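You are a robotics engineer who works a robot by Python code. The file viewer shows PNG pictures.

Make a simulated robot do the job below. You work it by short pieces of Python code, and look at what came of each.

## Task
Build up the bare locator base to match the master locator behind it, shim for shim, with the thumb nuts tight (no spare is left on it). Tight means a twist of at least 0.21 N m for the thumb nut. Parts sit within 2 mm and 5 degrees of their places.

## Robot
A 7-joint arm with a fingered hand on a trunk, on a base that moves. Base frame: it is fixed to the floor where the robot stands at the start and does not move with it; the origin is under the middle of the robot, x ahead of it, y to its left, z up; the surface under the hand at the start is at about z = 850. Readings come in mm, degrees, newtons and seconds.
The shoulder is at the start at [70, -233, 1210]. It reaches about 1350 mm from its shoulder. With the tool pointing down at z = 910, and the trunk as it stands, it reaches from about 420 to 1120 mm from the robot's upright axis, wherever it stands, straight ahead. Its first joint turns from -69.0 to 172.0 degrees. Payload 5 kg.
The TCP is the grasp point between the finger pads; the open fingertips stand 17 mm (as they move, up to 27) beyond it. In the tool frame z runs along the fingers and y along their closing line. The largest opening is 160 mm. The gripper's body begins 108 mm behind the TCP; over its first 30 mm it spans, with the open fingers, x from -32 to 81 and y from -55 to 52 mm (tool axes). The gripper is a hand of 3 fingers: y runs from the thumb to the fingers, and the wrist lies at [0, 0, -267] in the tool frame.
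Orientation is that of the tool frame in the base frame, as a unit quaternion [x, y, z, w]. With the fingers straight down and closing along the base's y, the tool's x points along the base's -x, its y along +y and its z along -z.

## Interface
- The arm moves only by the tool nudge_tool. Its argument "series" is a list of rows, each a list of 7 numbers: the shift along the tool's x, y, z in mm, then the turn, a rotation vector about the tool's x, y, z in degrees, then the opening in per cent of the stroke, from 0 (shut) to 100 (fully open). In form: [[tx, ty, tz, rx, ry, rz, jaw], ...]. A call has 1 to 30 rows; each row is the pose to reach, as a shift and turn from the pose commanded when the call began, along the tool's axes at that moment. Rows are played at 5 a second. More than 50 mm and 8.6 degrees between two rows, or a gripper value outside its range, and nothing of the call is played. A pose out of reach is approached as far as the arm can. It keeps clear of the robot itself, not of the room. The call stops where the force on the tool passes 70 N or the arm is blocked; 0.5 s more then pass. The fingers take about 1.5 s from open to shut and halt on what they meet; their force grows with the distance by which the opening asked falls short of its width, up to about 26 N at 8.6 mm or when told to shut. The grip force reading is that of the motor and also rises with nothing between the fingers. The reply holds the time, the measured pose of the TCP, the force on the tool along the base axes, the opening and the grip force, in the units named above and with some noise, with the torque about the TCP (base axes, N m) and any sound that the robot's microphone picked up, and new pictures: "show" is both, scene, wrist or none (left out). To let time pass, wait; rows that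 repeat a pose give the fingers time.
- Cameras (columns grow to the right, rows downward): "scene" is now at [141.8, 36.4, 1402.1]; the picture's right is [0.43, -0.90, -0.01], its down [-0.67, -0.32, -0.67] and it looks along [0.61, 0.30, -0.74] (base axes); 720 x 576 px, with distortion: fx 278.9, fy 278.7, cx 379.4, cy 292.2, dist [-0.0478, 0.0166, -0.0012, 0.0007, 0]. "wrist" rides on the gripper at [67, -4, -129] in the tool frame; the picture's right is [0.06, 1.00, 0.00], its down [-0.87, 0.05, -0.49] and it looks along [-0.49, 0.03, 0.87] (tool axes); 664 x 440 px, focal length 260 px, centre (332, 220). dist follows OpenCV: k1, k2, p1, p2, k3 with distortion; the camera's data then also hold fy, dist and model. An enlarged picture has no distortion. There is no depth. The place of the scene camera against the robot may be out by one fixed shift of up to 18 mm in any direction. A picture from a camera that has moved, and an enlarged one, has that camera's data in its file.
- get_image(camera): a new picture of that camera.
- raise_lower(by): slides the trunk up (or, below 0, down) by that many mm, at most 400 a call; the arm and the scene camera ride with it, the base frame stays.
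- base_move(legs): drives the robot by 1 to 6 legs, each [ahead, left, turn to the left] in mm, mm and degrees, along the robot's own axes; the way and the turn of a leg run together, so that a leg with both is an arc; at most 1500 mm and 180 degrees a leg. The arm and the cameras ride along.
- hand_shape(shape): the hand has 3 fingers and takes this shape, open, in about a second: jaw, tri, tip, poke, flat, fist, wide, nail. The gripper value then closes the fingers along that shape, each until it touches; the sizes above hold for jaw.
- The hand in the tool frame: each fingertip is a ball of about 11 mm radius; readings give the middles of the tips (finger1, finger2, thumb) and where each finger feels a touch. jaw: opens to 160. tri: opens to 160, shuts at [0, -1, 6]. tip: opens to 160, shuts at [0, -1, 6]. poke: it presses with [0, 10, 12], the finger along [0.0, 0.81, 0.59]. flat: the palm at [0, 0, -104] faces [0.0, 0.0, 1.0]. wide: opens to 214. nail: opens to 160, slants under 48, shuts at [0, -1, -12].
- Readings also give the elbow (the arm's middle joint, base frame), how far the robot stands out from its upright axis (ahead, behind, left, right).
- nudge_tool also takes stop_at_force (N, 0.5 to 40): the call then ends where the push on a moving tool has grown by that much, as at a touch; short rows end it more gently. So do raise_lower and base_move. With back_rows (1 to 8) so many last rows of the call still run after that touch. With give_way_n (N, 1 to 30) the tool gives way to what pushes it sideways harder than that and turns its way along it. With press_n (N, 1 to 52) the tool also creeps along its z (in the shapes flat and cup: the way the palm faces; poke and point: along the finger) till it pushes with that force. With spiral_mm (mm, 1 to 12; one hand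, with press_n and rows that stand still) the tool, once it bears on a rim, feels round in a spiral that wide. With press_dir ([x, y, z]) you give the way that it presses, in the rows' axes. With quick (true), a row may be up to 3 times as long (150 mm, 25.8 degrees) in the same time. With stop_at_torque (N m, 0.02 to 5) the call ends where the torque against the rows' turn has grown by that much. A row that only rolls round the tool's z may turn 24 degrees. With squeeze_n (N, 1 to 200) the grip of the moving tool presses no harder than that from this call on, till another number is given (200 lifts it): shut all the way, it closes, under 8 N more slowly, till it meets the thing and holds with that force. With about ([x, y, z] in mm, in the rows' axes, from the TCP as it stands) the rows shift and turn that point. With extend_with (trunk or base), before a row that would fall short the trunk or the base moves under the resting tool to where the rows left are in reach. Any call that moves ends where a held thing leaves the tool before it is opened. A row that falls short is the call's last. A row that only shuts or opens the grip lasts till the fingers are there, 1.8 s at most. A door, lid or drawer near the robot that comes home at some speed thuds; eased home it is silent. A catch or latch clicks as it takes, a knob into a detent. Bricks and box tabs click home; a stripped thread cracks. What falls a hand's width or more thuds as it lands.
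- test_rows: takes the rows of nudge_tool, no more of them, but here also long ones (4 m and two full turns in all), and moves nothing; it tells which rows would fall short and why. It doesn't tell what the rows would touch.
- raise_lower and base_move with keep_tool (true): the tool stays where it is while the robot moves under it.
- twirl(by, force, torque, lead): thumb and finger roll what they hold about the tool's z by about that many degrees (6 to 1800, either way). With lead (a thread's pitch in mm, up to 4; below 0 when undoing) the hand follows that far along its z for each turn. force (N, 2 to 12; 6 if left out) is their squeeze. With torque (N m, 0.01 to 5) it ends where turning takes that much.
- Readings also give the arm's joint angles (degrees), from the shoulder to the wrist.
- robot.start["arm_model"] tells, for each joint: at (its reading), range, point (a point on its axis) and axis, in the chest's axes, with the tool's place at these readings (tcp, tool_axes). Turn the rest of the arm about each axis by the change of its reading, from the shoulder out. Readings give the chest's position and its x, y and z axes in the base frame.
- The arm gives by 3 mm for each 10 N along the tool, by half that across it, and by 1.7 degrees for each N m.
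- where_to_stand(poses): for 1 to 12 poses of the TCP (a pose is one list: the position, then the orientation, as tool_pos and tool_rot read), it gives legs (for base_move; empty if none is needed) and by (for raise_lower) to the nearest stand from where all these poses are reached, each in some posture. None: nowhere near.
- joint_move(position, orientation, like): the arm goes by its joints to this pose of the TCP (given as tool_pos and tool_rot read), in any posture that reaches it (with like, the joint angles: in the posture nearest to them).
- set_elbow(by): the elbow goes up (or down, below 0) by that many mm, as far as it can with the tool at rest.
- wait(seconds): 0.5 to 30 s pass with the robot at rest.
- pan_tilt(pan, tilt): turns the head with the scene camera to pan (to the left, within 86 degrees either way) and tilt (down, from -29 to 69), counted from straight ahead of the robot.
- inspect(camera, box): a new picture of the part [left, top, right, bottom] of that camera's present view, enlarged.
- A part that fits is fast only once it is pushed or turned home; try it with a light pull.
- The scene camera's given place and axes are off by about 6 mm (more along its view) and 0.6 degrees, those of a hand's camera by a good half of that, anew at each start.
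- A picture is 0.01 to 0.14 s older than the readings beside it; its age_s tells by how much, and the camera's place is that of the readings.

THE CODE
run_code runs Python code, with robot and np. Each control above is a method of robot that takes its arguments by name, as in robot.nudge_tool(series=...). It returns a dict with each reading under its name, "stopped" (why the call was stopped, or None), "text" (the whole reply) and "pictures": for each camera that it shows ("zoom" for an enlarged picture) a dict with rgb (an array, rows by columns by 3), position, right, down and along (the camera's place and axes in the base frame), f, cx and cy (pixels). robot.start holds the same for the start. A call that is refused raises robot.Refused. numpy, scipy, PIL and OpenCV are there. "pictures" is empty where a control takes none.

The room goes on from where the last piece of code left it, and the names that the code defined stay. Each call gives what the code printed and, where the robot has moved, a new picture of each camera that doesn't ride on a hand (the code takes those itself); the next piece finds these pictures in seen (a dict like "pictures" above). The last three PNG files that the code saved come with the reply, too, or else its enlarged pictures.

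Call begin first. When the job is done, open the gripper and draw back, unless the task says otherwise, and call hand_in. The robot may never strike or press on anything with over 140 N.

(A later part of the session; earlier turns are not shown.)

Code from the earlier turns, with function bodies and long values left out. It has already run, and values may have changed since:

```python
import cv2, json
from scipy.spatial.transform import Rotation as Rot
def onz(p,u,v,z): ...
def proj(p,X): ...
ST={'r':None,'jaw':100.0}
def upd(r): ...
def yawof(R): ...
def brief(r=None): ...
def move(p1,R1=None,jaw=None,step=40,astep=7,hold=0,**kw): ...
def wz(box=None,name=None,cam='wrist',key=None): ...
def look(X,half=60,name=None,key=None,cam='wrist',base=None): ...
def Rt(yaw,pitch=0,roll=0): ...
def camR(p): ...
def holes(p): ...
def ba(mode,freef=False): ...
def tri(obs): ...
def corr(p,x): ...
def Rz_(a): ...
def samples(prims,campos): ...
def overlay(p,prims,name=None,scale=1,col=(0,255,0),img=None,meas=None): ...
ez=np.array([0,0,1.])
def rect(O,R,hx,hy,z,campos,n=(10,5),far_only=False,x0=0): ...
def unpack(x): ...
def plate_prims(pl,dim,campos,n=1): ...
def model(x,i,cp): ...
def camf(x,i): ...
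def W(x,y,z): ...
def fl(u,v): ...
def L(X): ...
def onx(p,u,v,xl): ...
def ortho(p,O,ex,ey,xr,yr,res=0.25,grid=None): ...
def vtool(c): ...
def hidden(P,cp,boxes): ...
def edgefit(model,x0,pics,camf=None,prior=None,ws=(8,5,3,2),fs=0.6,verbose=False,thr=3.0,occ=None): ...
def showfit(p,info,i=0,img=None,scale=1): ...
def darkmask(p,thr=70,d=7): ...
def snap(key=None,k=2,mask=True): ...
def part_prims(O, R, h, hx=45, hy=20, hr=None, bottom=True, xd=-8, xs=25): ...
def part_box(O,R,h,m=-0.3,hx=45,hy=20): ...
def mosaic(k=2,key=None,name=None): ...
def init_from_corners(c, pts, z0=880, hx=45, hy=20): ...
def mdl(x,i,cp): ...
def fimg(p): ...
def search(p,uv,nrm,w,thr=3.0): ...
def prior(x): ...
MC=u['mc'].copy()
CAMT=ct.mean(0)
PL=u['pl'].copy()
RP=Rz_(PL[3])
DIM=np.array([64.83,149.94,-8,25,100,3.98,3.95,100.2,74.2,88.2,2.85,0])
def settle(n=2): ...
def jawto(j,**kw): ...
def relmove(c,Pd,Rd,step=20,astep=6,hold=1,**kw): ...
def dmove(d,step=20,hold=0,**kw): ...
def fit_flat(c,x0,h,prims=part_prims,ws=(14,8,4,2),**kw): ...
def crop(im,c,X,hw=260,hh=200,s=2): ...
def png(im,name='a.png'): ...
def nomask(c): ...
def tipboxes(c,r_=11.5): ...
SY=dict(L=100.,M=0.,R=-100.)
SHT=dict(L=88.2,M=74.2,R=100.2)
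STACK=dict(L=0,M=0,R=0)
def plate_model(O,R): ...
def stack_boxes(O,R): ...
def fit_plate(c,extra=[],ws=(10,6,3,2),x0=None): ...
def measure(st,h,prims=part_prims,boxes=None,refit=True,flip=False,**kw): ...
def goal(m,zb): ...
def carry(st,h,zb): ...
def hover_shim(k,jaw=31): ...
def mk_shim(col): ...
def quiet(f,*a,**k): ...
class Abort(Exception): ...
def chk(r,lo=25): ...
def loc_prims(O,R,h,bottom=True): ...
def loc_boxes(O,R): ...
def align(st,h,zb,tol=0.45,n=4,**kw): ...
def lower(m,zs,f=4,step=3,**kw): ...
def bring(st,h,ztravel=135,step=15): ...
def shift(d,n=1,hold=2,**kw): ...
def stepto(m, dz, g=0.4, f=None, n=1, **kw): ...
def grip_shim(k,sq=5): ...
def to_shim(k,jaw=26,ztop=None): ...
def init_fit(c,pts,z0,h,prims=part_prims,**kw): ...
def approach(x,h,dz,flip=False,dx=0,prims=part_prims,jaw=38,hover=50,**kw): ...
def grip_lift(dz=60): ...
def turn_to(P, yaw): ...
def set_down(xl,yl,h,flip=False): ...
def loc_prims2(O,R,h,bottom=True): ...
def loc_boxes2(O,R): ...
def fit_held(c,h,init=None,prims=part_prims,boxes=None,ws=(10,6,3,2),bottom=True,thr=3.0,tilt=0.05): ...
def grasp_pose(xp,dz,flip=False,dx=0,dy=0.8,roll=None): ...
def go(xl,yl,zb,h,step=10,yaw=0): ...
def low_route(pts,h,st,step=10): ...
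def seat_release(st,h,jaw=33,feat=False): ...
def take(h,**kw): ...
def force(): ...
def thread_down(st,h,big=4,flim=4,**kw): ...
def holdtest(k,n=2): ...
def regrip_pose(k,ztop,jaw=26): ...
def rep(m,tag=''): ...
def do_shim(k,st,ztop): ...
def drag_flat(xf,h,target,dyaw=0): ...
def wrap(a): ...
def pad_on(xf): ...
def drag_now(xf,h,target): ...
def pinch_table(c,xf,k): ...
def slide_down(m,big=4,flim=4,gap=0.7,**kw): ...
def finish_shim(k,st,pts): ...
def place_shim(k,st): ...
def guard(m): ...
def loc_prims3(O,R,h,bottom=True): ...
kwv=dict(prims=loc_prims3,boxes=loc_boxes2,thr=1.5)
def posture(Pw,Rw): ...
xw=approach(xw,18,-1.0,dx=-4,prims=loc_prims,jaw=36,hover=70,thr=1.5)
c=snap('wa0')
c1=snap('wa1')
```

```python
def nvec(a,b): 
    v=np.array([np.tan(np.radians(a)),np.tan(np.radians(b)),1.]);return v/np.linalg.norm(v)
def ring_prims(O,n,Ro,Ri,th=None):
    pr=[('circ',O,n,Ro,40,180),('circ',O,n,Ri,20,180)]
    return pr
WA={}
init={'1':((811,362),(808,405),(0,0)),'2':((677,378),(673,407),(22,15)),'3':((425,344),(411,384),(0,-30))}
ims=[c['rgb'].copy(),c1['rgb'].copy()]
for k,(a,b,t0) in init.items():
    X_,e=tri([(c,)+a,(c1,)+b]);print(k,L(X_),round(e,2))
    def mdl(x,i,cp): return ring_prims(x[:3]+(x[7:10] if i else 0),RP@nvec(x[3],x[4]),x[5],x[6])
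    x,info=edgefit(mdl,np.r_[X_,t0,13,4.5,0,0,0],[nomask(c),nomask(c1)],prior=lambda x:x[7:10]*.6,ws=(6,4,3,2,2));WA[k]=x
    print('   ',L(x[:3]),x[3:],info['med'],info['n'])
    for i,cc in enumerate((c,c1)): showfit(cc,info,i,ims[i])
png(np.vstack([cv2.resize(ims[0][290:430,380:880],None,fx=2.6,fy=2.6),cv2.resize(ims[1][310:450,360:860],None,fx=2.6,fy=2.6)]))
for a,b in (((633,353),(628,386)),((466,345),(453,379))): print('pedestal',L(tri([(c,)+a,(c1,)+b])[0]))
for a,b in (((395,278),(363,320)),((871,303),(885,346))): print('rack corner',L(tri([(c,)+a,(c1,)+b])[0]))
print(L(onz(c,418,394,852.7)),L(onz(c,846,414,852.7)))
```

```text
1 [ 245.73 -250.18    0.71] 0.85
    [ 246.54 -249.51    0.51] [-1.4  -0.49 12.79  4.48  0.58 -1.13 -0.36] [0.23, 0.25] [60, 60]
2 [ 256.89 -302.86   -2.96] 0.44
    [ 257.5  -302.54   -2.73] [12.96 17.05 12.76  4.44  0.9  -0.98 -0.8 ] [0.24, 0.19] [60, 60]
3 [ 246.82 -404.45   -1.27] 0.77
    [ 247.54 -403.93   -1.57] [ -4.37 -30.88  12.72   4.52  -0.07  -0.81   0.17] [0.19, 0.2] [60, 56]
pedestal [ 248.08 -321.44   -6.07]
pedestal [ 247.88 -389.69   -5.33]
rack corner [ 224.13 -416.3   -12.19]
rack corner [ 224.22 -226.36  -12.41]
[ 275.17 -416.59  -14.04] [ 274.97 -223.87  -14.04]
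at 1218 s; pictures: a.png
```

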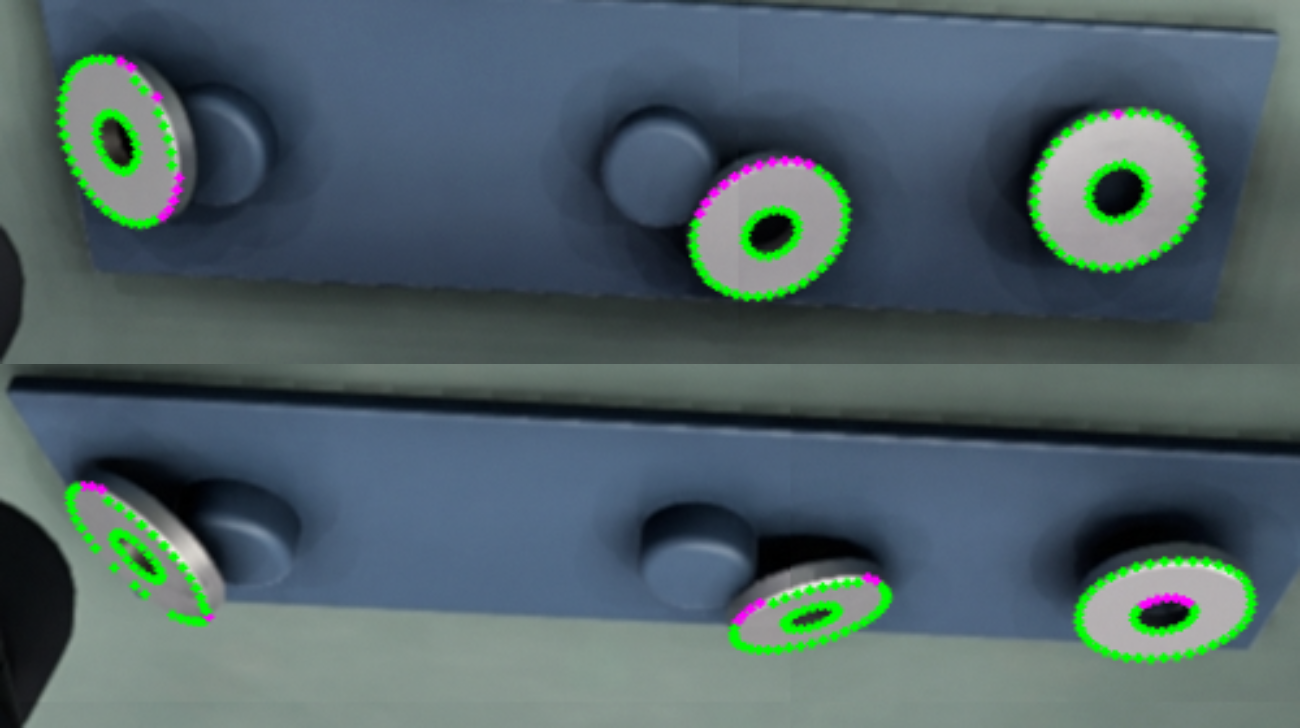

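```python
WR,WI,WT=12.8,4.5,4.0
def frame_n(n,xh):
    n=n/np.linalg.norm(n);x=xh-n*(xh@n);x/=np.linalg.norm(x);return np.stack([x,np.cross(n,x),n],1)
def finger_boxes(c):
    P,R=vtool(c);b=[]
    for t in ST['r']['fingertips']:
        s_=np.sign(t[1]);lo,hi=sorted([t[1]-s_*9.5,t[1]+s_*40]);b.append((P,R,[t[0]-9,lo,t[2]-8],[t[0]+9,hi,t[2]+6]))
    return b
def fit_ring(c,O0,n0,Ro=WR,Ri=WI,ws=(8,5,3,2),tilt=0.1,prims=None,thr=3.0,zp=0.03):
    F=frame_n(n0,RP[:,0]);prims=prims or (lambda O,n:[('circ',O,n,Ro,60,180),('circ',O,n,Ri,24,180)])
    def ps(x): return O0+F@x[:3],F@nvec(x[3],x[4])
    fb=finger_boxes(c)
    x,info=edgefit(lambda x,i,cp:prims(*ps(x)),np.zeros(5),[nomask(c)],prior=lambda x:x*[.03,.03,zp,tilt,tilt],ws=ws,occ=lambda x,i:fb,thr=thr)
    O,n=ps(x);e=info['e'][0];P,R=vtool(c);nt=R.T@n
    print('ring',L(O),'tilt',np.degrees(np.arctan2((RP.T@n)[:2],(RP.T@n)[2])),'| in tool',R.T@(O-P),np.degrees(np.arctan2(nt[:2],-nt[2])),'med',info['med'],'n',info['n'],'inl',int((abs(e)<.6).sum()))
    return O,n,info
def ring_pose(O,n,yaw,t):
    F=frame_n(n,Rz_(PL[3]+yaw)[:,0]);Rd=F@np.diag([-1.,1,-1]);return O-Rd@np.array(t,float),Rd
def zoomc(X,half=55,c=None):
    b=c or corr(wz(),MC);raw=wz();u_,v_=proj(corr(raw,MC),X);hh=half*440/664
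    u_=np.clip(u_,half,664-half);v_=np.clip(v_,hh,440-hh)
    return corr(wz([u_-half,v_-hh,u_+half,v_+hh]),MC)
def to_ring(O,n,yaw,tt,jaw,hover=30,tol=0.45,**kw):
    move(*ring_pose(O,n,yaw,[tt[0],tt[1],hover]),jaw=jaw,step=15,hold=3)
    c=snap();O,n,info=fit_ring(c,O,n,ws=(12,7,4,2),tilt=0.5,**kw)
    relmove(c,*ring_pose(O,n,yaw,[tt[0],tt[1],tt[2]+9]),step=5,hold=2,stop_at_force=2.5);c=snap();O,n,info=fit_ring(c,O,n,tilt=0.5,**kw)
    r=relmove(c,*ring_pose(O,n,yaw,[tt[0],tt[1],tt[2]+1.2]),step=2,hold=2,stop_at_force=2.5)
    for it in range(6):
        c=snap();O,n,info=fit_ring(c,O,n,tilt=0.5,**kw);P,R=vtool(c);t=R.T@(O-P)
        if r['stopped'] or (abs(t[2]-tt[2])<tol and np.abs(t[:2]-tt[:2]).max()<0.9) or it==5: break
        d=(t-tt)*[.6,.6,.8];r=upd(robot.nudge_tool(series=[list(map(float,np.r_[d,0,0,0,jaw]))]*3,stop_at_force=2.5))
    print(ST['r']['fingertips'],ST['r'].get('touch'),ST['r']['wrist_force'])
    ST['held']=(t,R.T@frame_n(n,-R[:,0]));ST['im']=crop(showfit(c,info),c,O,220,150,2.5);return O,n
move(W(200,-305,90),Rt(10.6));upd(robot.hand_shape(shape='nail'));jawto(21)
O1,n1=WA['1'][:3].copy(),ez.copy()
move(W(235,-270,70),Rt(70.6))
O1,n1=to_ring(O1,n1,60,np.array([0,1.0,-5.0]),21);png(ST['im'])
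```

```text
ring [ 244.97 -249.1     1.6 ] tilt [ 0.6 -0.4] | in tool [-0.24  2.65 28.61] [-0.04 -0.92] med [0.23] n [84] inl 70
ring [ 245.09 -250.18    0.51] tilt [ 0.54 -1.09] | in tool [-0.62  1.72  5.99] [ 0.42 -0.37] med [0.35] n [84] inl 62
ring [ 245.45 -248.68   -1.08] tilt [-0.15 -2.24] | in tool [-0.62  1.12 -2.22] [1.43 0.42] med [0.42] n [84] inl 53
ring [ 245.81 -249.03   -0.66] tilt [-0.7  -2.23] | in tool [-0.83  0.63 -4.88] [1.64 0.88] med [0.46] n [84] inl 53
[[15.7, 26.8, -11.5], [-15.0, 26.1, -11.8], [-0.5, -29.3, -12.4]] None [0.3, -0.7, -0.3]
at 1231 s; pictures: scene, a.png
```

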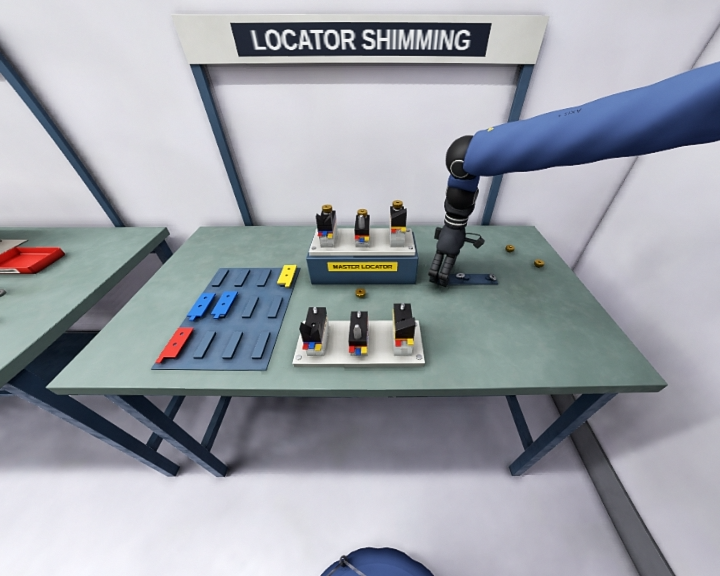

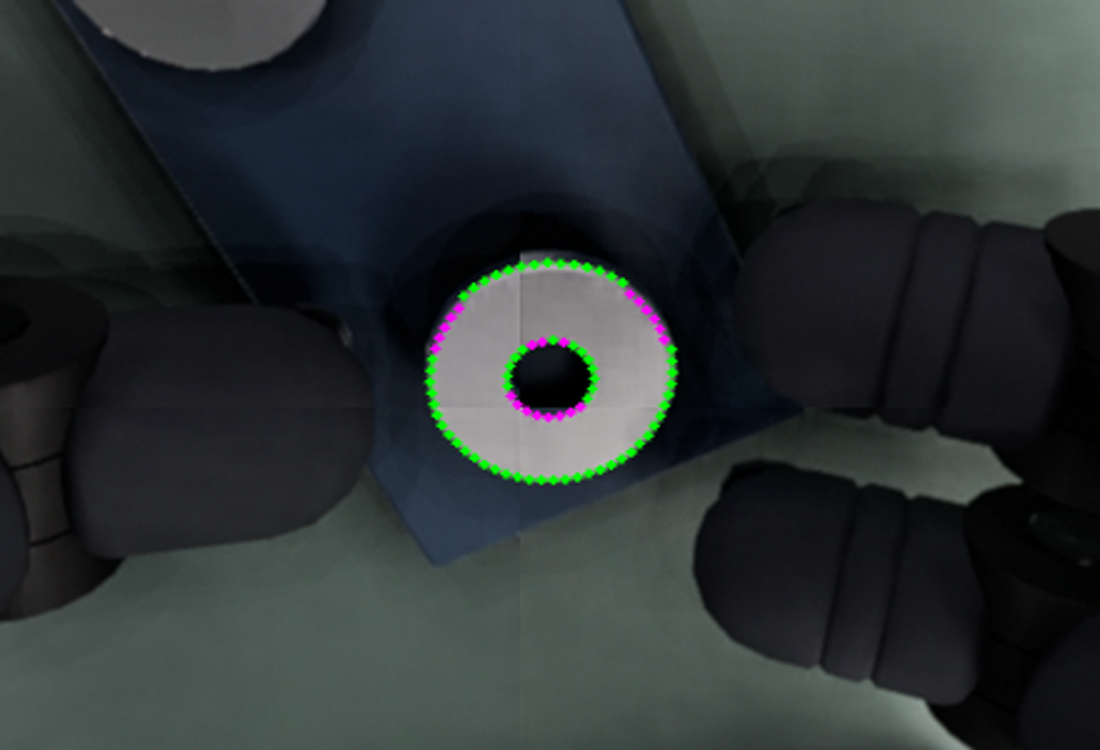

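```python
z=zoomc(O1,55);png(np.clip((z['rgb']/255.)**0.6*255,0,255).astype(np.uint8),'a.png')
def wmodel(x,i,cp):
    O=x[:3];return [('circ',O-ez*x[5],ez,x[3],50,80),('circ',O,ez,x[6],30,50,180),('circ',O-ez*x[7],ez,x[3],30,40,180),('circ',O,ez,x[4],24,80,180),('circ',O,ez,x[4],24,80,0)]
x,info=edgefit(wmodel,np.r_[O1,13,4.5,0.5,12.4,3.6],[z],prior=lambda x:[(x[3]-13)*30,(x[5]-.5)*5],ws=(5,3,3),fs=1.0);print(L(x[:3]),x[3:],info['med'],info['sd'])
P,R=vtool(z);print(R.T@(x[:3]-P))
png(showfit(z,info,scale=1.5),'b.png')
```

```text
[ 246.5  -247.33   -3.35] [13.    4.77  0.1  12.98  4.82] [0.13] [0.02 0.09 0.17 0.01 0.01 0.03 0.02 0.05]
[-2.63  0.81 -2.16]
at 1231 s; pictures: a.png, b.png
```

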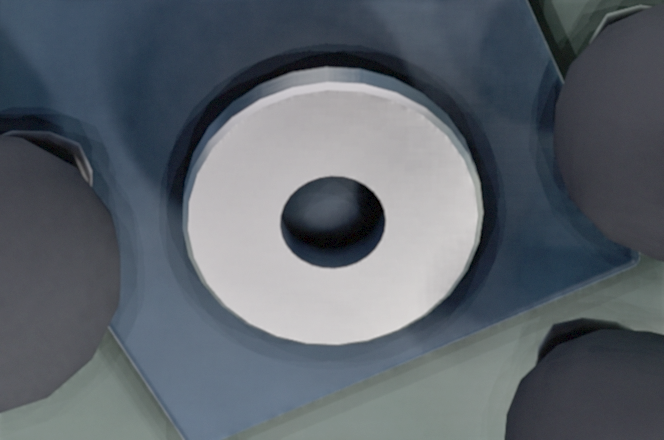

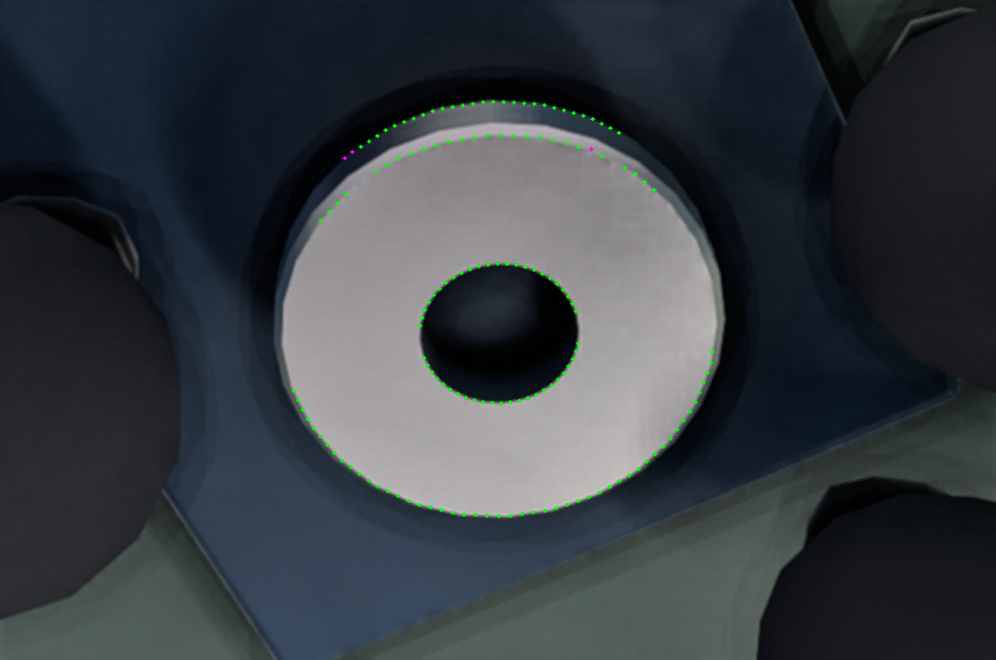

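```python
WR,WI,WT=12.55,4.6,5.0
def wprims(O,n): return [('circ',O,n,WR,70,180),('circ',O,n,WI,40,180)]
def zring(O,n,ws=(24,12,6,3),prims=wprims,half=55,**kw):
    z=zoomc(O,half);O,n,info=fit_ring(z,O,n,ws=ws,prims=prims,**kw);ST['im']=showfit(z,info,scale=1.3);ST['info']=info;return z,O,n
def trim_ring(O,n,tt,jaw,tol=0.45,**kw):
    r=dict(stopped=None)
    for it in range(6):
        z,O,n=zring(O,n,tilt=1.0,**kw);P,R=vtool(z);t=R.T@(O-P)
        if r['stopped'] or (abs(t[2]-tt[2])<tol and np.abs(t[:2]-tt[:2]).max()<0.9) or it==5: break
        d=(t-tt)*[.6,.6,.8];r=upd(robot.nudge_tool(series=[list(map(float,np.r_[d,0,0,0,jaw]))]*3,stop_at_force=2.5))
    ST['held']=(t,R.T@frame_n(n,-R[:,0]));return O,n
def ring_held(**kw):
    P,R=vtool(corr(wz(),MC));t,Q=ST['held'];z,O,n=zring(P+R@t,R@Q[:,2],**kw);P,R=vtool(z);ST['held']=(R.T@(O-P),R.T@frame_n(n,-R[:,0]));return z,O,n
O1,n1=trim_ring(O1,ez.copy(),np.array([0,1.0,-5.6]),21);png(ST['im'],'a.png')
ST['jaw']=0;r=upd(robot.nudge_tool(series=[[0,0,0,0,0,0,0]]*7,squeeze_n=5));print('shut',r['opening'],r['gripper_force'],r['fingertips'],r.get('touch'))
ring_held();png(ST['im'],'b.png')
```

```text
ring [ 245.74 -249.32    0.46] tilt [-0.05 -0.17] | in tool [-0.56  0.58 -6.01] [-0.48  1.34] med [0.2] n [109] inl 108
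shut 11.4 3.9 [[14.4, 17.9, -11.0], [-15.7, 11.9, -13.7], [-0.7, -20.0, -11.5]] [[9.8, 11.1, 0.0], None, [5.2, -12.4, -1.4]]
ring [ 245.27 -250.09    0.89] tilt [ 0.38 -0.03] | in tool [ 0.5   0.54 -5.96] [-0.79  1.05] med [0.21] n [77] inl 67
at 1234 s; pictures: scene, a.png, b.png
```

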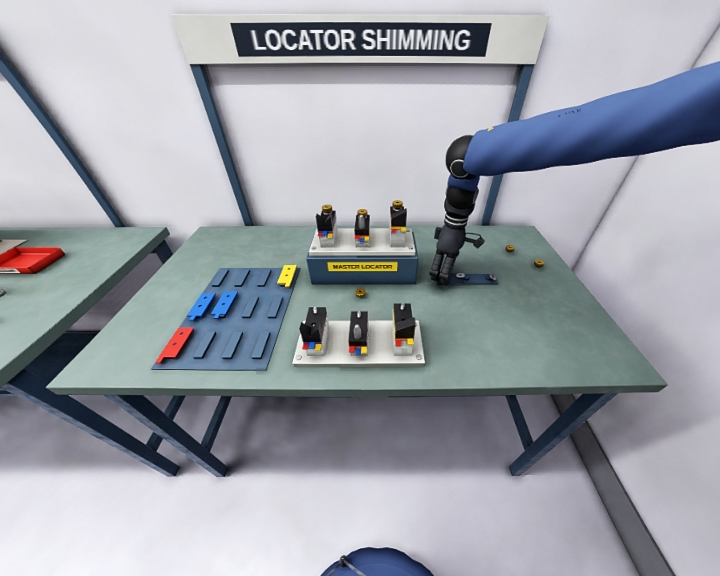

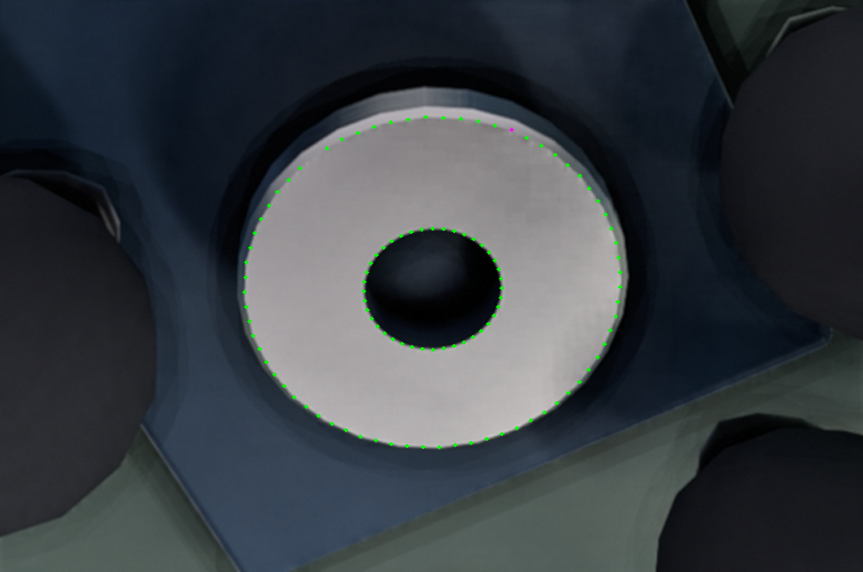

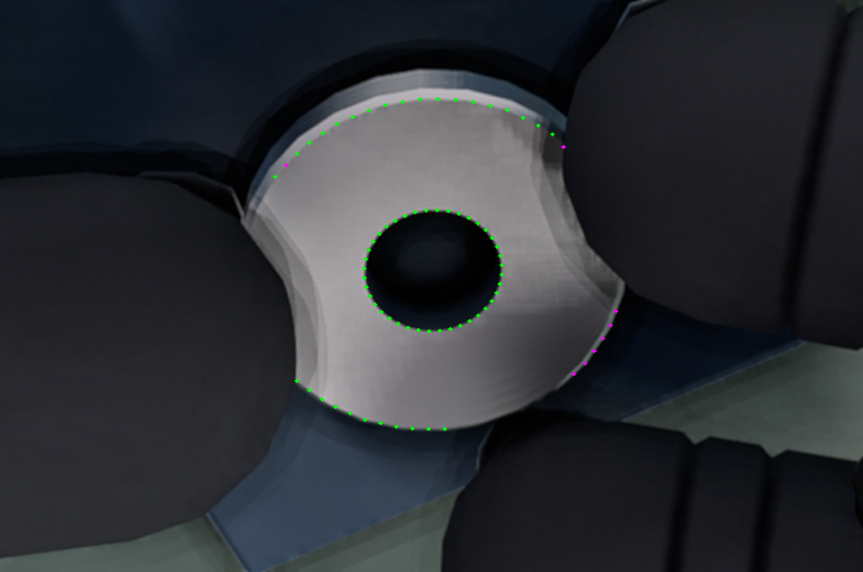

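```python
jawto(21);CAMT=CAMT+np.array([2.8,0,0])
z,O1,n1=zring(O1,ez.copy(),tilt=1.0)
O1,n1=trim_ring(O1,ez.copy(),np.array([0,1.0,-5.6]),21)
ST['jaw']=0;r=upd(robot.nudge_tool(series=[[0,0,0,0,0,0,0]]*7,squeeze_n=5));print('shut',r['opening'],r['gripper_force'],r['fingertips'],r.get('touch'))
for i in range(3): r=settle(2);print(r['opening'],r['gripper_force'],r.get('touch'))
ring_held();png(ST['im'],'b.png')
```

```text
ring [ 245.6  -250.04    0.45] tilt [ 0.04 -0.01] | in tool [ 3.06  0.38 -5.81] [-0.65  1.35] med [0.2] n [107] inl 107
ring [ 245.61 -250.04    0.45] tilt [ 0.03 -0.03] | in tool [ 3.05  0.38 -5.81] [-0.63  1.35] med [0.19] n [107] inl 107
ring [ 245.14 -249.58    0.12] tilt [ 0.12 -0.04] | in tool [ 1.63  0.58 -5.25] [-0.67  1.34] med [0.21] n [108] inl 106
ring [ 245.19 -250.3     0.43] tilt [0.11 0.07] | in tool [ 0.39  1.26 -6.07] [-0.66  1.31] med [0.18] n [107] inl 107
ring [ 245.12 -251.06    1.95] tilt [-1.88  0.21] | in tool [ 1.25  0.43 -7.43] [0.04 2.98] med [0.72] n [98] inl 45
ring [ 245.24 -250.86    2.53] tilt [-1.87  0.38] | in tool [ 0.95  1.77 -6.19] [-0.    3.18] med [0.59] n [99] inl 50
ring [ 243.26 -251.16    2.29] tilt [-1.83  0.7 ] | in tool [ 0.59  0.92 -5.83] [-0.33  3.32] med [0.56] n [100] inl 51
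shut 10.6 5.4 [[14.5, 15.2, -11.3], [-14.4, 14.8, -11.8], [-0.2, -20.0, -12.4]] [[8.0, 8.4, -2.1], [-8.6, 8.6, -1.9], [3.5, -12.0, -0.8]]
10.6 5.0 [[8.7, 8.5, -2.4], [-8.8, 8.1, -1.6], [4.8, -11.6, -0.3]]
10.6 5.6 [[9.0, 7.7, -2.6], [-8.8, 8.0, -1.3], [4.3, -11.9, -1.4]]
10.6 4.8 [[8.0, 8.8, -2.4], [-9.5, 7.7, -1.5], [3.9, -12.3, -1.5]]
ring [ 243.34 -252.98    3.25] tilt [ 4.08 -1.66] | in tool [ 2.13 -0.02 -6.62] [-1.23 -2.98] med [0.79] n [70] inl 30
at 1243 s; pictures: scene, b.png
```

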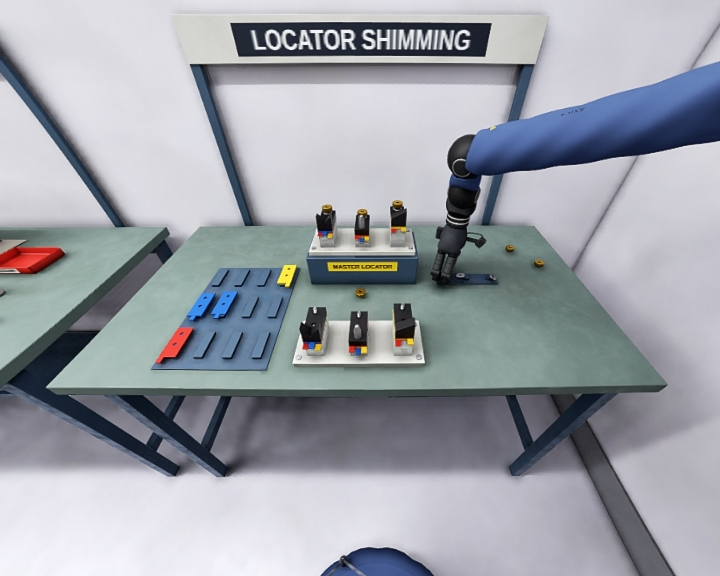

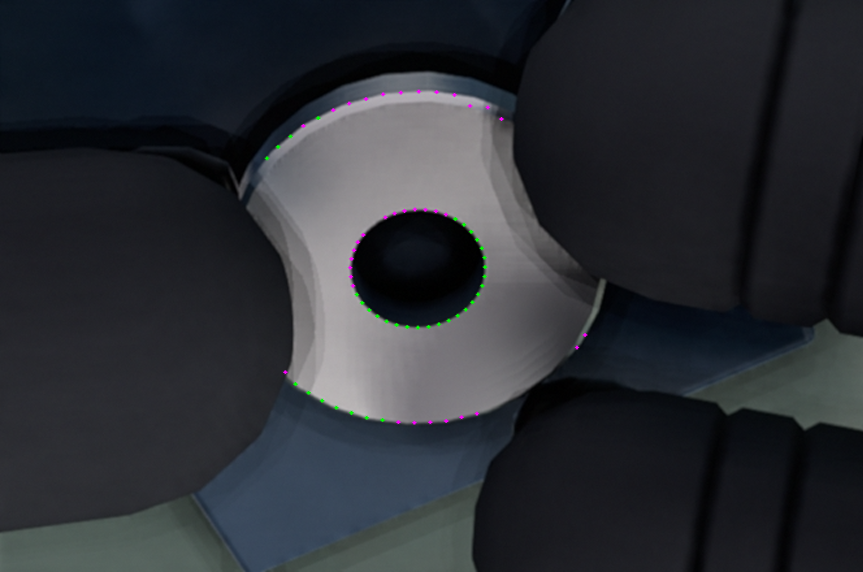

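```python
def wprims0(O,n): return [('circ',O,n,WR,24,55),('circ',O,n,WI,60,180)]
def zring(O,n,ws=(24,12,6,3),prims=wprims,prims0=wprims0,half=55,**kw):
    z=zoomc(O,half);O,n,info=quiet(fit_ring,z,O,n,ws=ws+(3,),prims=prims0,**{**kw,'tilt':min(kw.get('tilt',.1),.2)})
    O,n,info=fit_ring(z,O,n,ws=(2,2),prims=prims,**kw);ST['im']=showfit(z,info,scale=1.3);ST['info']=info;return z,O,n
ST['held']=(np.array([0.6,0,-5.]),np.diag([-1.,1,-1]))
ring_held();chk2=lambda r:chk(r,5)
def chk(r,lo=None):
    lo=ST.get('lo',25) if lo is None else lo
    if r['stopped'] and 'left the tool' in r['stopped']: raise Abort(r['stopped'])
    if ST['jaw']==0 and r['opening']<lo: raise Abort('grip lost, opening %.1f'%r['opening'])
    return r
ST['lo']=6
shift([0,0,3],n=2);ring_held();upd(robot.wait(seconds=4));ring_held();print(ST['r']['opening'],ST['r'].get('touch'));png(ST['im'])
```

```text
ring [ 243.84 -251.45    0.63] tilt [ 0.75 -0.03] | in tool [ 0.58  0.25 -3.97] [-0.99  0.71] med [0.17] n [72] inl 70
ring [ 244.91 -250.42    2.75] tilt [1.22 0.19] | in tool [ 0.52  0.24 -3.88] [-1.42  0.41] med [0.19] n [74] inl 71
ring [ 244.92 -250.47    2.71] tilt [1.2 0.2] | in tool [ 0.51  0.24 -3.86] [-1.4   0.42] med [0.19] n [74] inl 71
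10.6 [[9.0, 7.8, -1.6], [-8.8, 8.4, -2.4], [4.1, -12.0, -1.1]]
at 1248 s; pictures: scene, a.png
```

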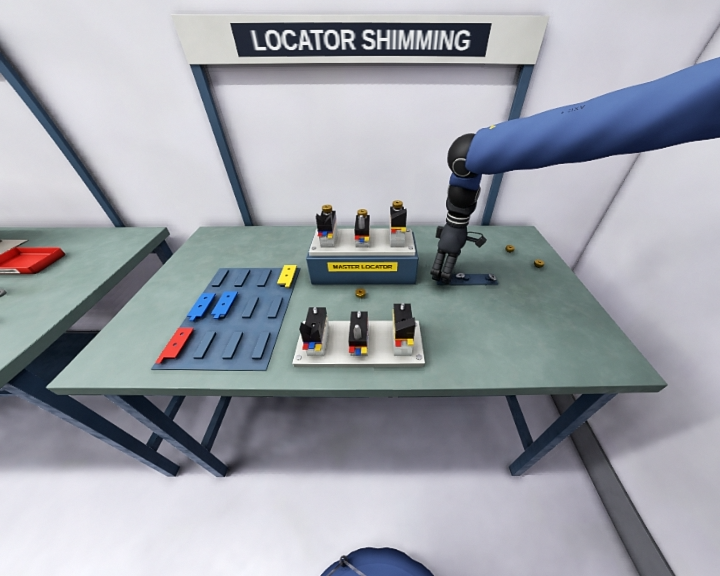

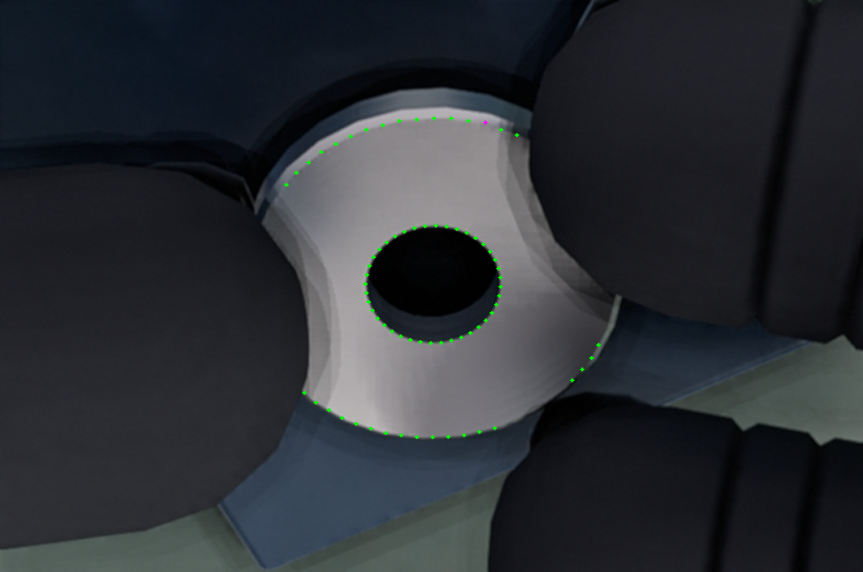

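```python
def measure_r(st,h,refit=True,**kw):
    c=snap()
    if refit:
        z,O,n=ring_held(**kw);imz=ST['im']
    P,R=vtool(c);O,Rr=P+R@ST['held'][0],R@ST['held'][1];n=Rr[:,2]
    Op,Rp,i2=fit_plate(c,[(O,Rr,[-18,-18,-h-1],[18,18,1])],ws=(8,5,3,2))
    o=Rp.T@(O-Op)-[0,SY[st],0];nl=Rp.T@n;sb=o-nl*h;rv=np.degrees([-nl[1],nl[0],0]);rv[2]=wrap(yawof(R)-PL[3]-ST.get('yaw',0))
    ST['imp']=showfit(c,i2)
    return dict(c=c,O=O,Rr=Rr,Op=Op,Rp=Rp,sb=sb,db=sb-[33,0,0],rv=rv,z=sb[2],h=h,st=st,err=np.linalg.norm(sb[:2]-[25,0]),round=True,n2=i2['n'][0],med2=i2['med'][0])
measure_p=measure if 'measure_p' not in globals() else measure_p
def measure(st,h,round_=False,**kw):
    return measure_r(st,h,**kw) if round_ else measure_p(st,h,**kw)
def goal(m,zb):
    if m.get('round'):
        Od=m['Op']+m['Rp']@[25,SY[m['st']],zb+m['h']];Rd=m['Rp']@Rz_(ST.get('yaw',0))@ST['held'][1].T
    else:
        Od=m['Op']+m['Rp']@[0,SY[m['st']],zb+m['h']];Rd=m['Rp']@ST['held'][1].T
    return Od-Rd@ST['held'][0],Rd
def round_route(pts,h,st,step=10):
    ST['held0']=ST['held']
    for p_ in pts: go(*p_[:3],h,step,yaw=p_[3] if len(p_)>3 else 0)
    go(110,SY[st],SHT[st]+8,h,step);go(25,SY[st],SHT[st]+8,h,step);settle(2)
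def washer_on(st,pts):
    ST['F0']=np.array([0,0,-.2]);ST['log']=[];kw=dict(round_=True)
    try:
        round_route(pts,WT,st)
        m=thread_down(st,WT,flim=3,big=3,**kw);png(ST['im'],'a.png');png(ST['imp'],'b.png')
    finally: print('\n'.join(ST['log']))
    return m
shift([0,0,10],n=2)
m=washer_on('M',[(190,-255,8,60),(135,-230,5,0),(120,-100,5),(120,0,8)])
```

```text
start z 81.4 stud [2.65 0.55] dowel [2.65 0.55] rot [ 0.03 -0.8   0.42] F [-0.8, 0.1, 0.4] held [ 0.81 -0.04 -3.93]
step -2.66058 z 79.6 stud [-0.93  0.57] dowel [-0.93  0.57] rot [ 0.11 -0.31 -0.16] F [0.0, -1.0, 0.5] held [ 0.9  -0.04 -4.14]
step -1.2 z 78.3 stud [-0.26  0.47] dowel [-0.26  0.47] rot [ 0.01  0.26 -0.12] F [0.6, 0.1, -0.2] held [ 0.91 -0.04 -4.16]
step -1.2 z 77.2 stud [-0.18  0.34] dowel [-0.18  0.34] rot [ 0.16  0.3  -0.15] F [0.8, 0.1, -0.2] held [ 0.91 -0.04 -4.16]
step -1.3 z 76.1 stud [ 0.18 -0.4 ] dowel [ 0.18 -0.4 ] rot [-0.17 -0.21 -0.07] F [-0.2, 0.5, 0.6] held [ 0.91 -0.05 -4.16]
step -1.3 z 74.6 stud [0.28 0.15] dowel [0.28 0.15] rot [-0.44 -0.25 -0.21] F [-1.1, 0.1, -0.2] held [ 0.88 -0.04 -4.1 ]
step -1.3 z 73.0 stud [ 0.61 -0.16] dowel [ 0.61 -0.16] rot [ 0.15 -0.23  0.28] F [-0.3, 0.9, 0.8] held [ 0.87 -0.05 -4.08]
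step -1.3 z 71.8 stud [-0.41  0.01] dowel [-0.41  0.01] rot [ 0.03 -0.38  0.19] F [0.3, -1.0, 0.5] held [ 0.84 -0.05 -4.04]
step -1.3 z 70.3 stud [ 0.4  -0.14] dowel [ 0.4  -0.14] rot [-0.39  0.22  0.16] F [0.3, 0.5, 0.2] held [ 0.8  -0.07 -3.95]
step -3 z 67.4 stud [-0.25 -0.3 ] dowel [-0.25 -0.3 ] rot [-0.31  0.33  0.26] F [0.4, -0.4, 0.4] held [ 0.89 -0.08 -4.12]
step -3 z 64.4 stud [-0.14 -0.29] dowel [-0.14 -0.29] rot [-0.02 -0.13 -0.25] F [-0.1, 0.0, 0.1] held [ 0.86 -0.08 -4.04]
step -1.5 z 62.4 stud [-0.05 -0.4 ] dowel [-0.05 -0.4 ] rot [-0.05 -0.51 -0.24] F [0.1, -0.2, 0.0] held [ 0.74 -0.07 -3.82]
step -1.5 z 61.1 stud [0.01 0.69] dowel [0.01 0.69] rot [ 0.13 -0.5   0.26] F [-0.1, -0.5, 0.6] held [ 0.75 -0.08 -3.84]
step -1.5 z 59.6 stud [ 0.13 -0.47] dowel [ 0.13 -0.47] rot [ 0.5  -0.39  0.2 ] F [0.3, -0.5, 0.1] held [ 0.51 -0.08 -3.39]
step -1.37362 z 59.0 stud [-0.1 -0.5] dowel [-0.1 -0.5] rot [ 0.23 -0.35 -0.27] F [0.3, -0.3, 1.0] held [ 0.7  -0.15 -3.77]
at 1273 s; pictures: scene, a.png, b.png
```

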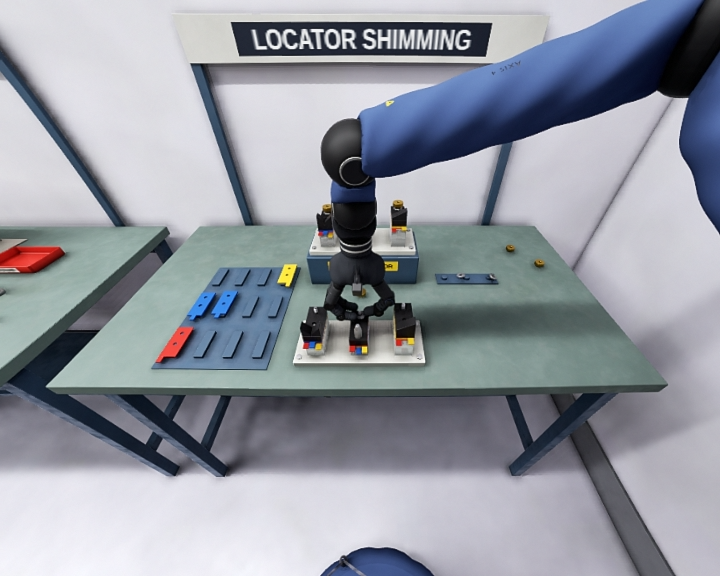

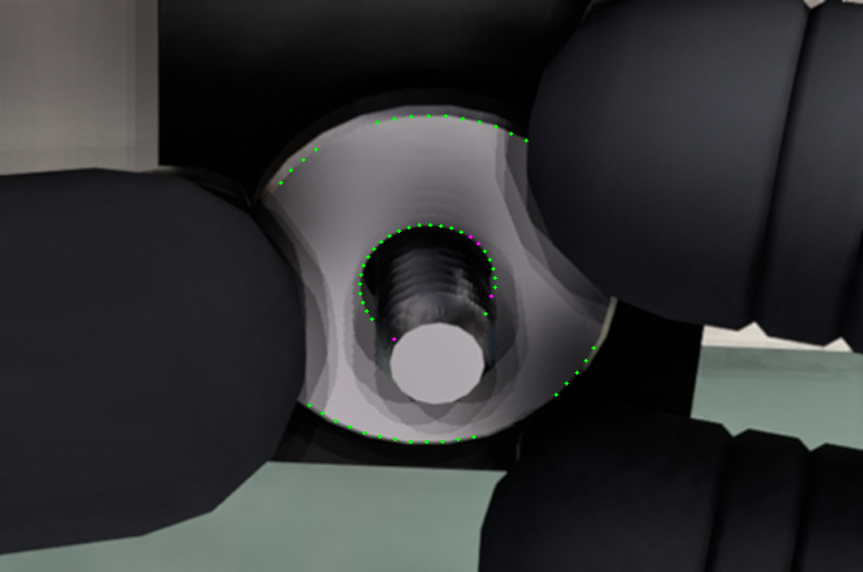

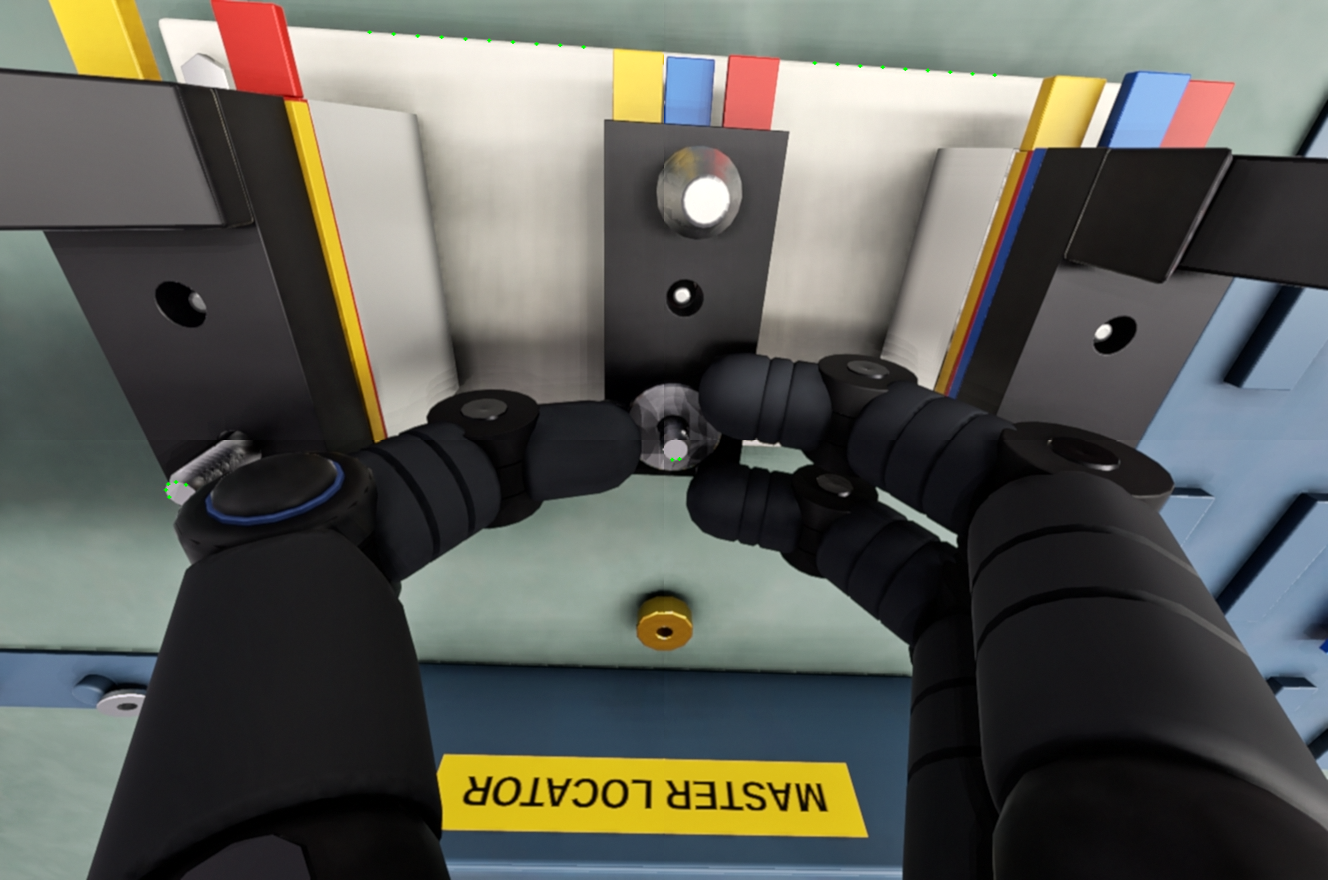

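```python
def ring_release(st,dz=-1.3):
    shift([0,0,dz],hold=2);jawto(18);shift([0,0,28],n=5,hold=2,stop_at_force=5)
    c=snap();Op,Rp,i2=quiet(fit_plate,c)
    z,O,n=zring(Op+Rp@[25,SY[st],STACK[st]+5.5],ez.copy(),prims0=lambda O,n:[('circ',O,n,WR,50,75),('circ',O,n,WI,30,80,180)])
    print('washer on plate',Rp.T@(O-Op),'block top',STACK[st]);png(ST['im'],'a.png')
ring_release('M')
move(W(10,0,175),Rt(10.6),jaw=100,hold=3);c=snap('top0');Op,Rp,i2=fit_plate(c);png(showfit(c,i2),'b.png')
```

```text
ring [25.55 -0.89 59.46] tilt [ 7.3  -4.07] | in tool [ 0.75 -0.91 26.  ] [-7.14 -3.64] med [0.54] n [61] inl 32
washer on plate [25.86 -0.47 60.08] block top 56.0
plate d [ 0.11 -0.8  -0.12  0.05 -0.07 -0.  ] med [0.13] n [148] inl 139 sd [0.02 0.05 0.06 0.01 0.04 0.02]
at 1279 s; pictures: scene, a.png, b.png
```

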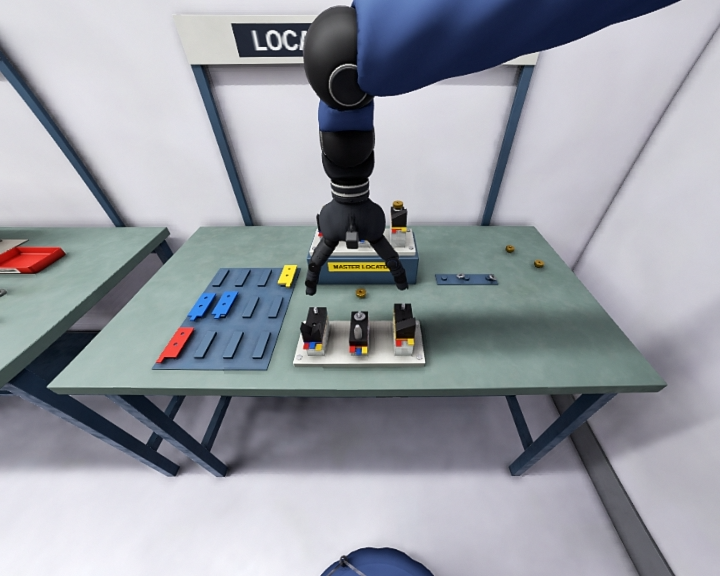

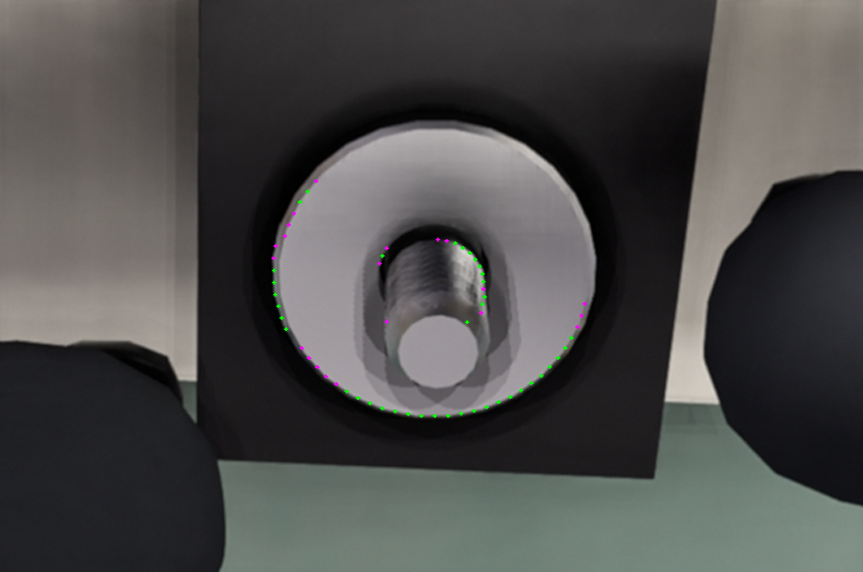

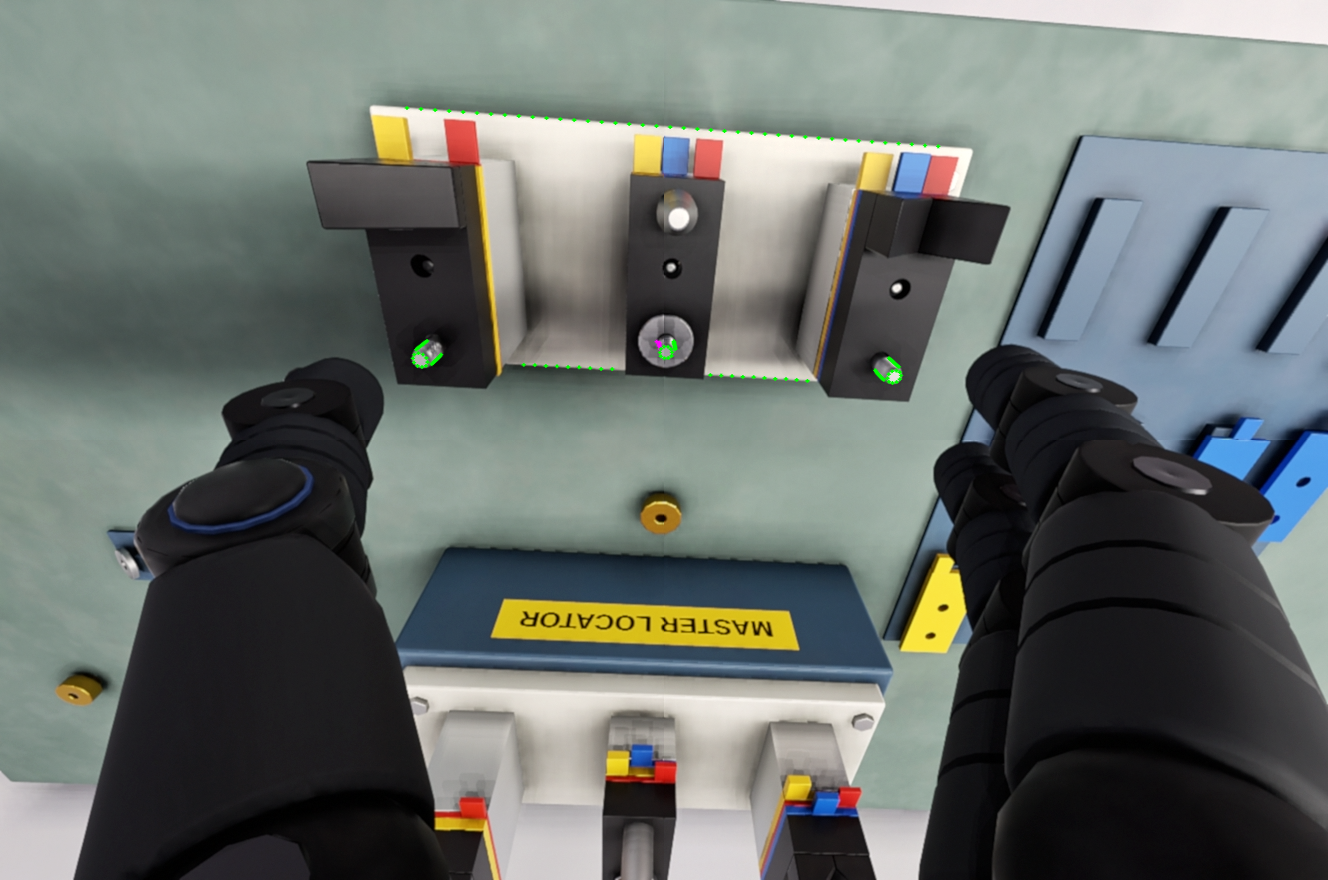

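```python
VV=[c]
for y in (90,-90):
    move(W(15,y,175),Rt(10.6),hold=2);VV.append(snap())
pl0=[quiet(fit_plate,v)[:2] for v in VV]
BLK={s_:np.array([0,SY[s_],STACK[s_],0.]) for s_ in 'LMR'}
def block_prims(O,R,s_,b):
    Ob=O+R@b[:3];Rb=R@Rz_(b[3]);C=lambda x,y,z=0:Ob+Rb@np.array([x,y,z],float);x0=-43 if s_=='M' else -18
    pr=[('seg',C(x0,-20),C(45,-20),20),('seg',C(x0,20),C(45,20),20),('seg',C(45,-20),C(45,20),14),('circ',C(-8,0),Rb[:,2],4.72,16,180)]
    if s_=='M': pr.append(('seg',C(-45,-20),C(-45,20),12))
    return pr
def occ_all(O,R):
    b=[]
    for s_ in 'LMR':
        o=O+R@[0,SY[s_],0];H=STACK[s_]
        b.append((o,R,[-46,-21.5,.1],[46,21.5,H-3]));b.append((o,R,[-62,-22,H-18-13],[-45,22,H-17]))
        b.append((o,R,[-44,-18.5,H-3],[44,18.5,H-1]))
        b.append((o,R,[-43,-9,H],[-24,9,H+36]) if s_=='M' else (o,R,[-46,-22,H+1],[-23,22,H+30]))
        if s_ in TOPS: b.append((o,R,[8,-17,H+.5],[42,17,H+TOPS[s_]]))
    return b
TOPS={'M':6}
def pmodel(O,R,blk):
    pr=rect(O,R,DIM[0],DIM[1],0,None,(20,40))
    for s_ in 'LMR':
        y,h=SY[s_],SHT[s_]
        pr.append(('cyl',O+R@[25,y,h-11],O+R@[25,y,h-3],DIM[6],5));pr.append(('circ',O+R@[25,y,h],R[:,2],DIM[10],14,180))
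        pr+=block_prims(O,R,s_,blk[s_])
    return pr
def un(x): return {s_:x[4*j:4*j+4] for j,s_ in enumerate('LMR')}
def pp(x,i): d=x[12+6*i:18+6*i];return pl0[i][0]+d[:3],pl0[i][1]@Rot.from_rotvec(np.radians(d[3:])).as_matrix()
x0=np.r_[BLK['L'],BLK['M'],BLK['R'],np.zeros(18)]
x,info=edgefit(lambda x,i,cp:pmodel(*pp(x,i),un(x)),x0,[nomask(v) for v in VV],prior=lambda x:x[12:]*np.tile([.1,.1,.1,3,3,1],3),ws=(5,3,2),occ=lambda x,i:occ_all(*pp(x,i)),thr=2,verbose=True)
BLK=un(x);print(BLK,x[12:].reshape(3,6));png(showfit(VV[1],info,1))
```

```text
edge med px [0.17, 0.14, 0.18] n [350, 354, 345]
{'L': array([-0.71, 99.74, 70.91, -0.04]), 'M': array([-0.51,  0.6 , 56.73, -0.03]), 'R': array([  -0.48, -100.69,   82.5 ,    0.1 ])} [[ 0.03 -0.06 -0.08 -0.02  0.02  0.01]
 [-0.    0.   -0.23  0.03  0.   -0.02]
 [-0.01 -0.01  0.07 -0.05 -0.01 -0.02]]
at 1282 s; pictures: scene, a.png
```

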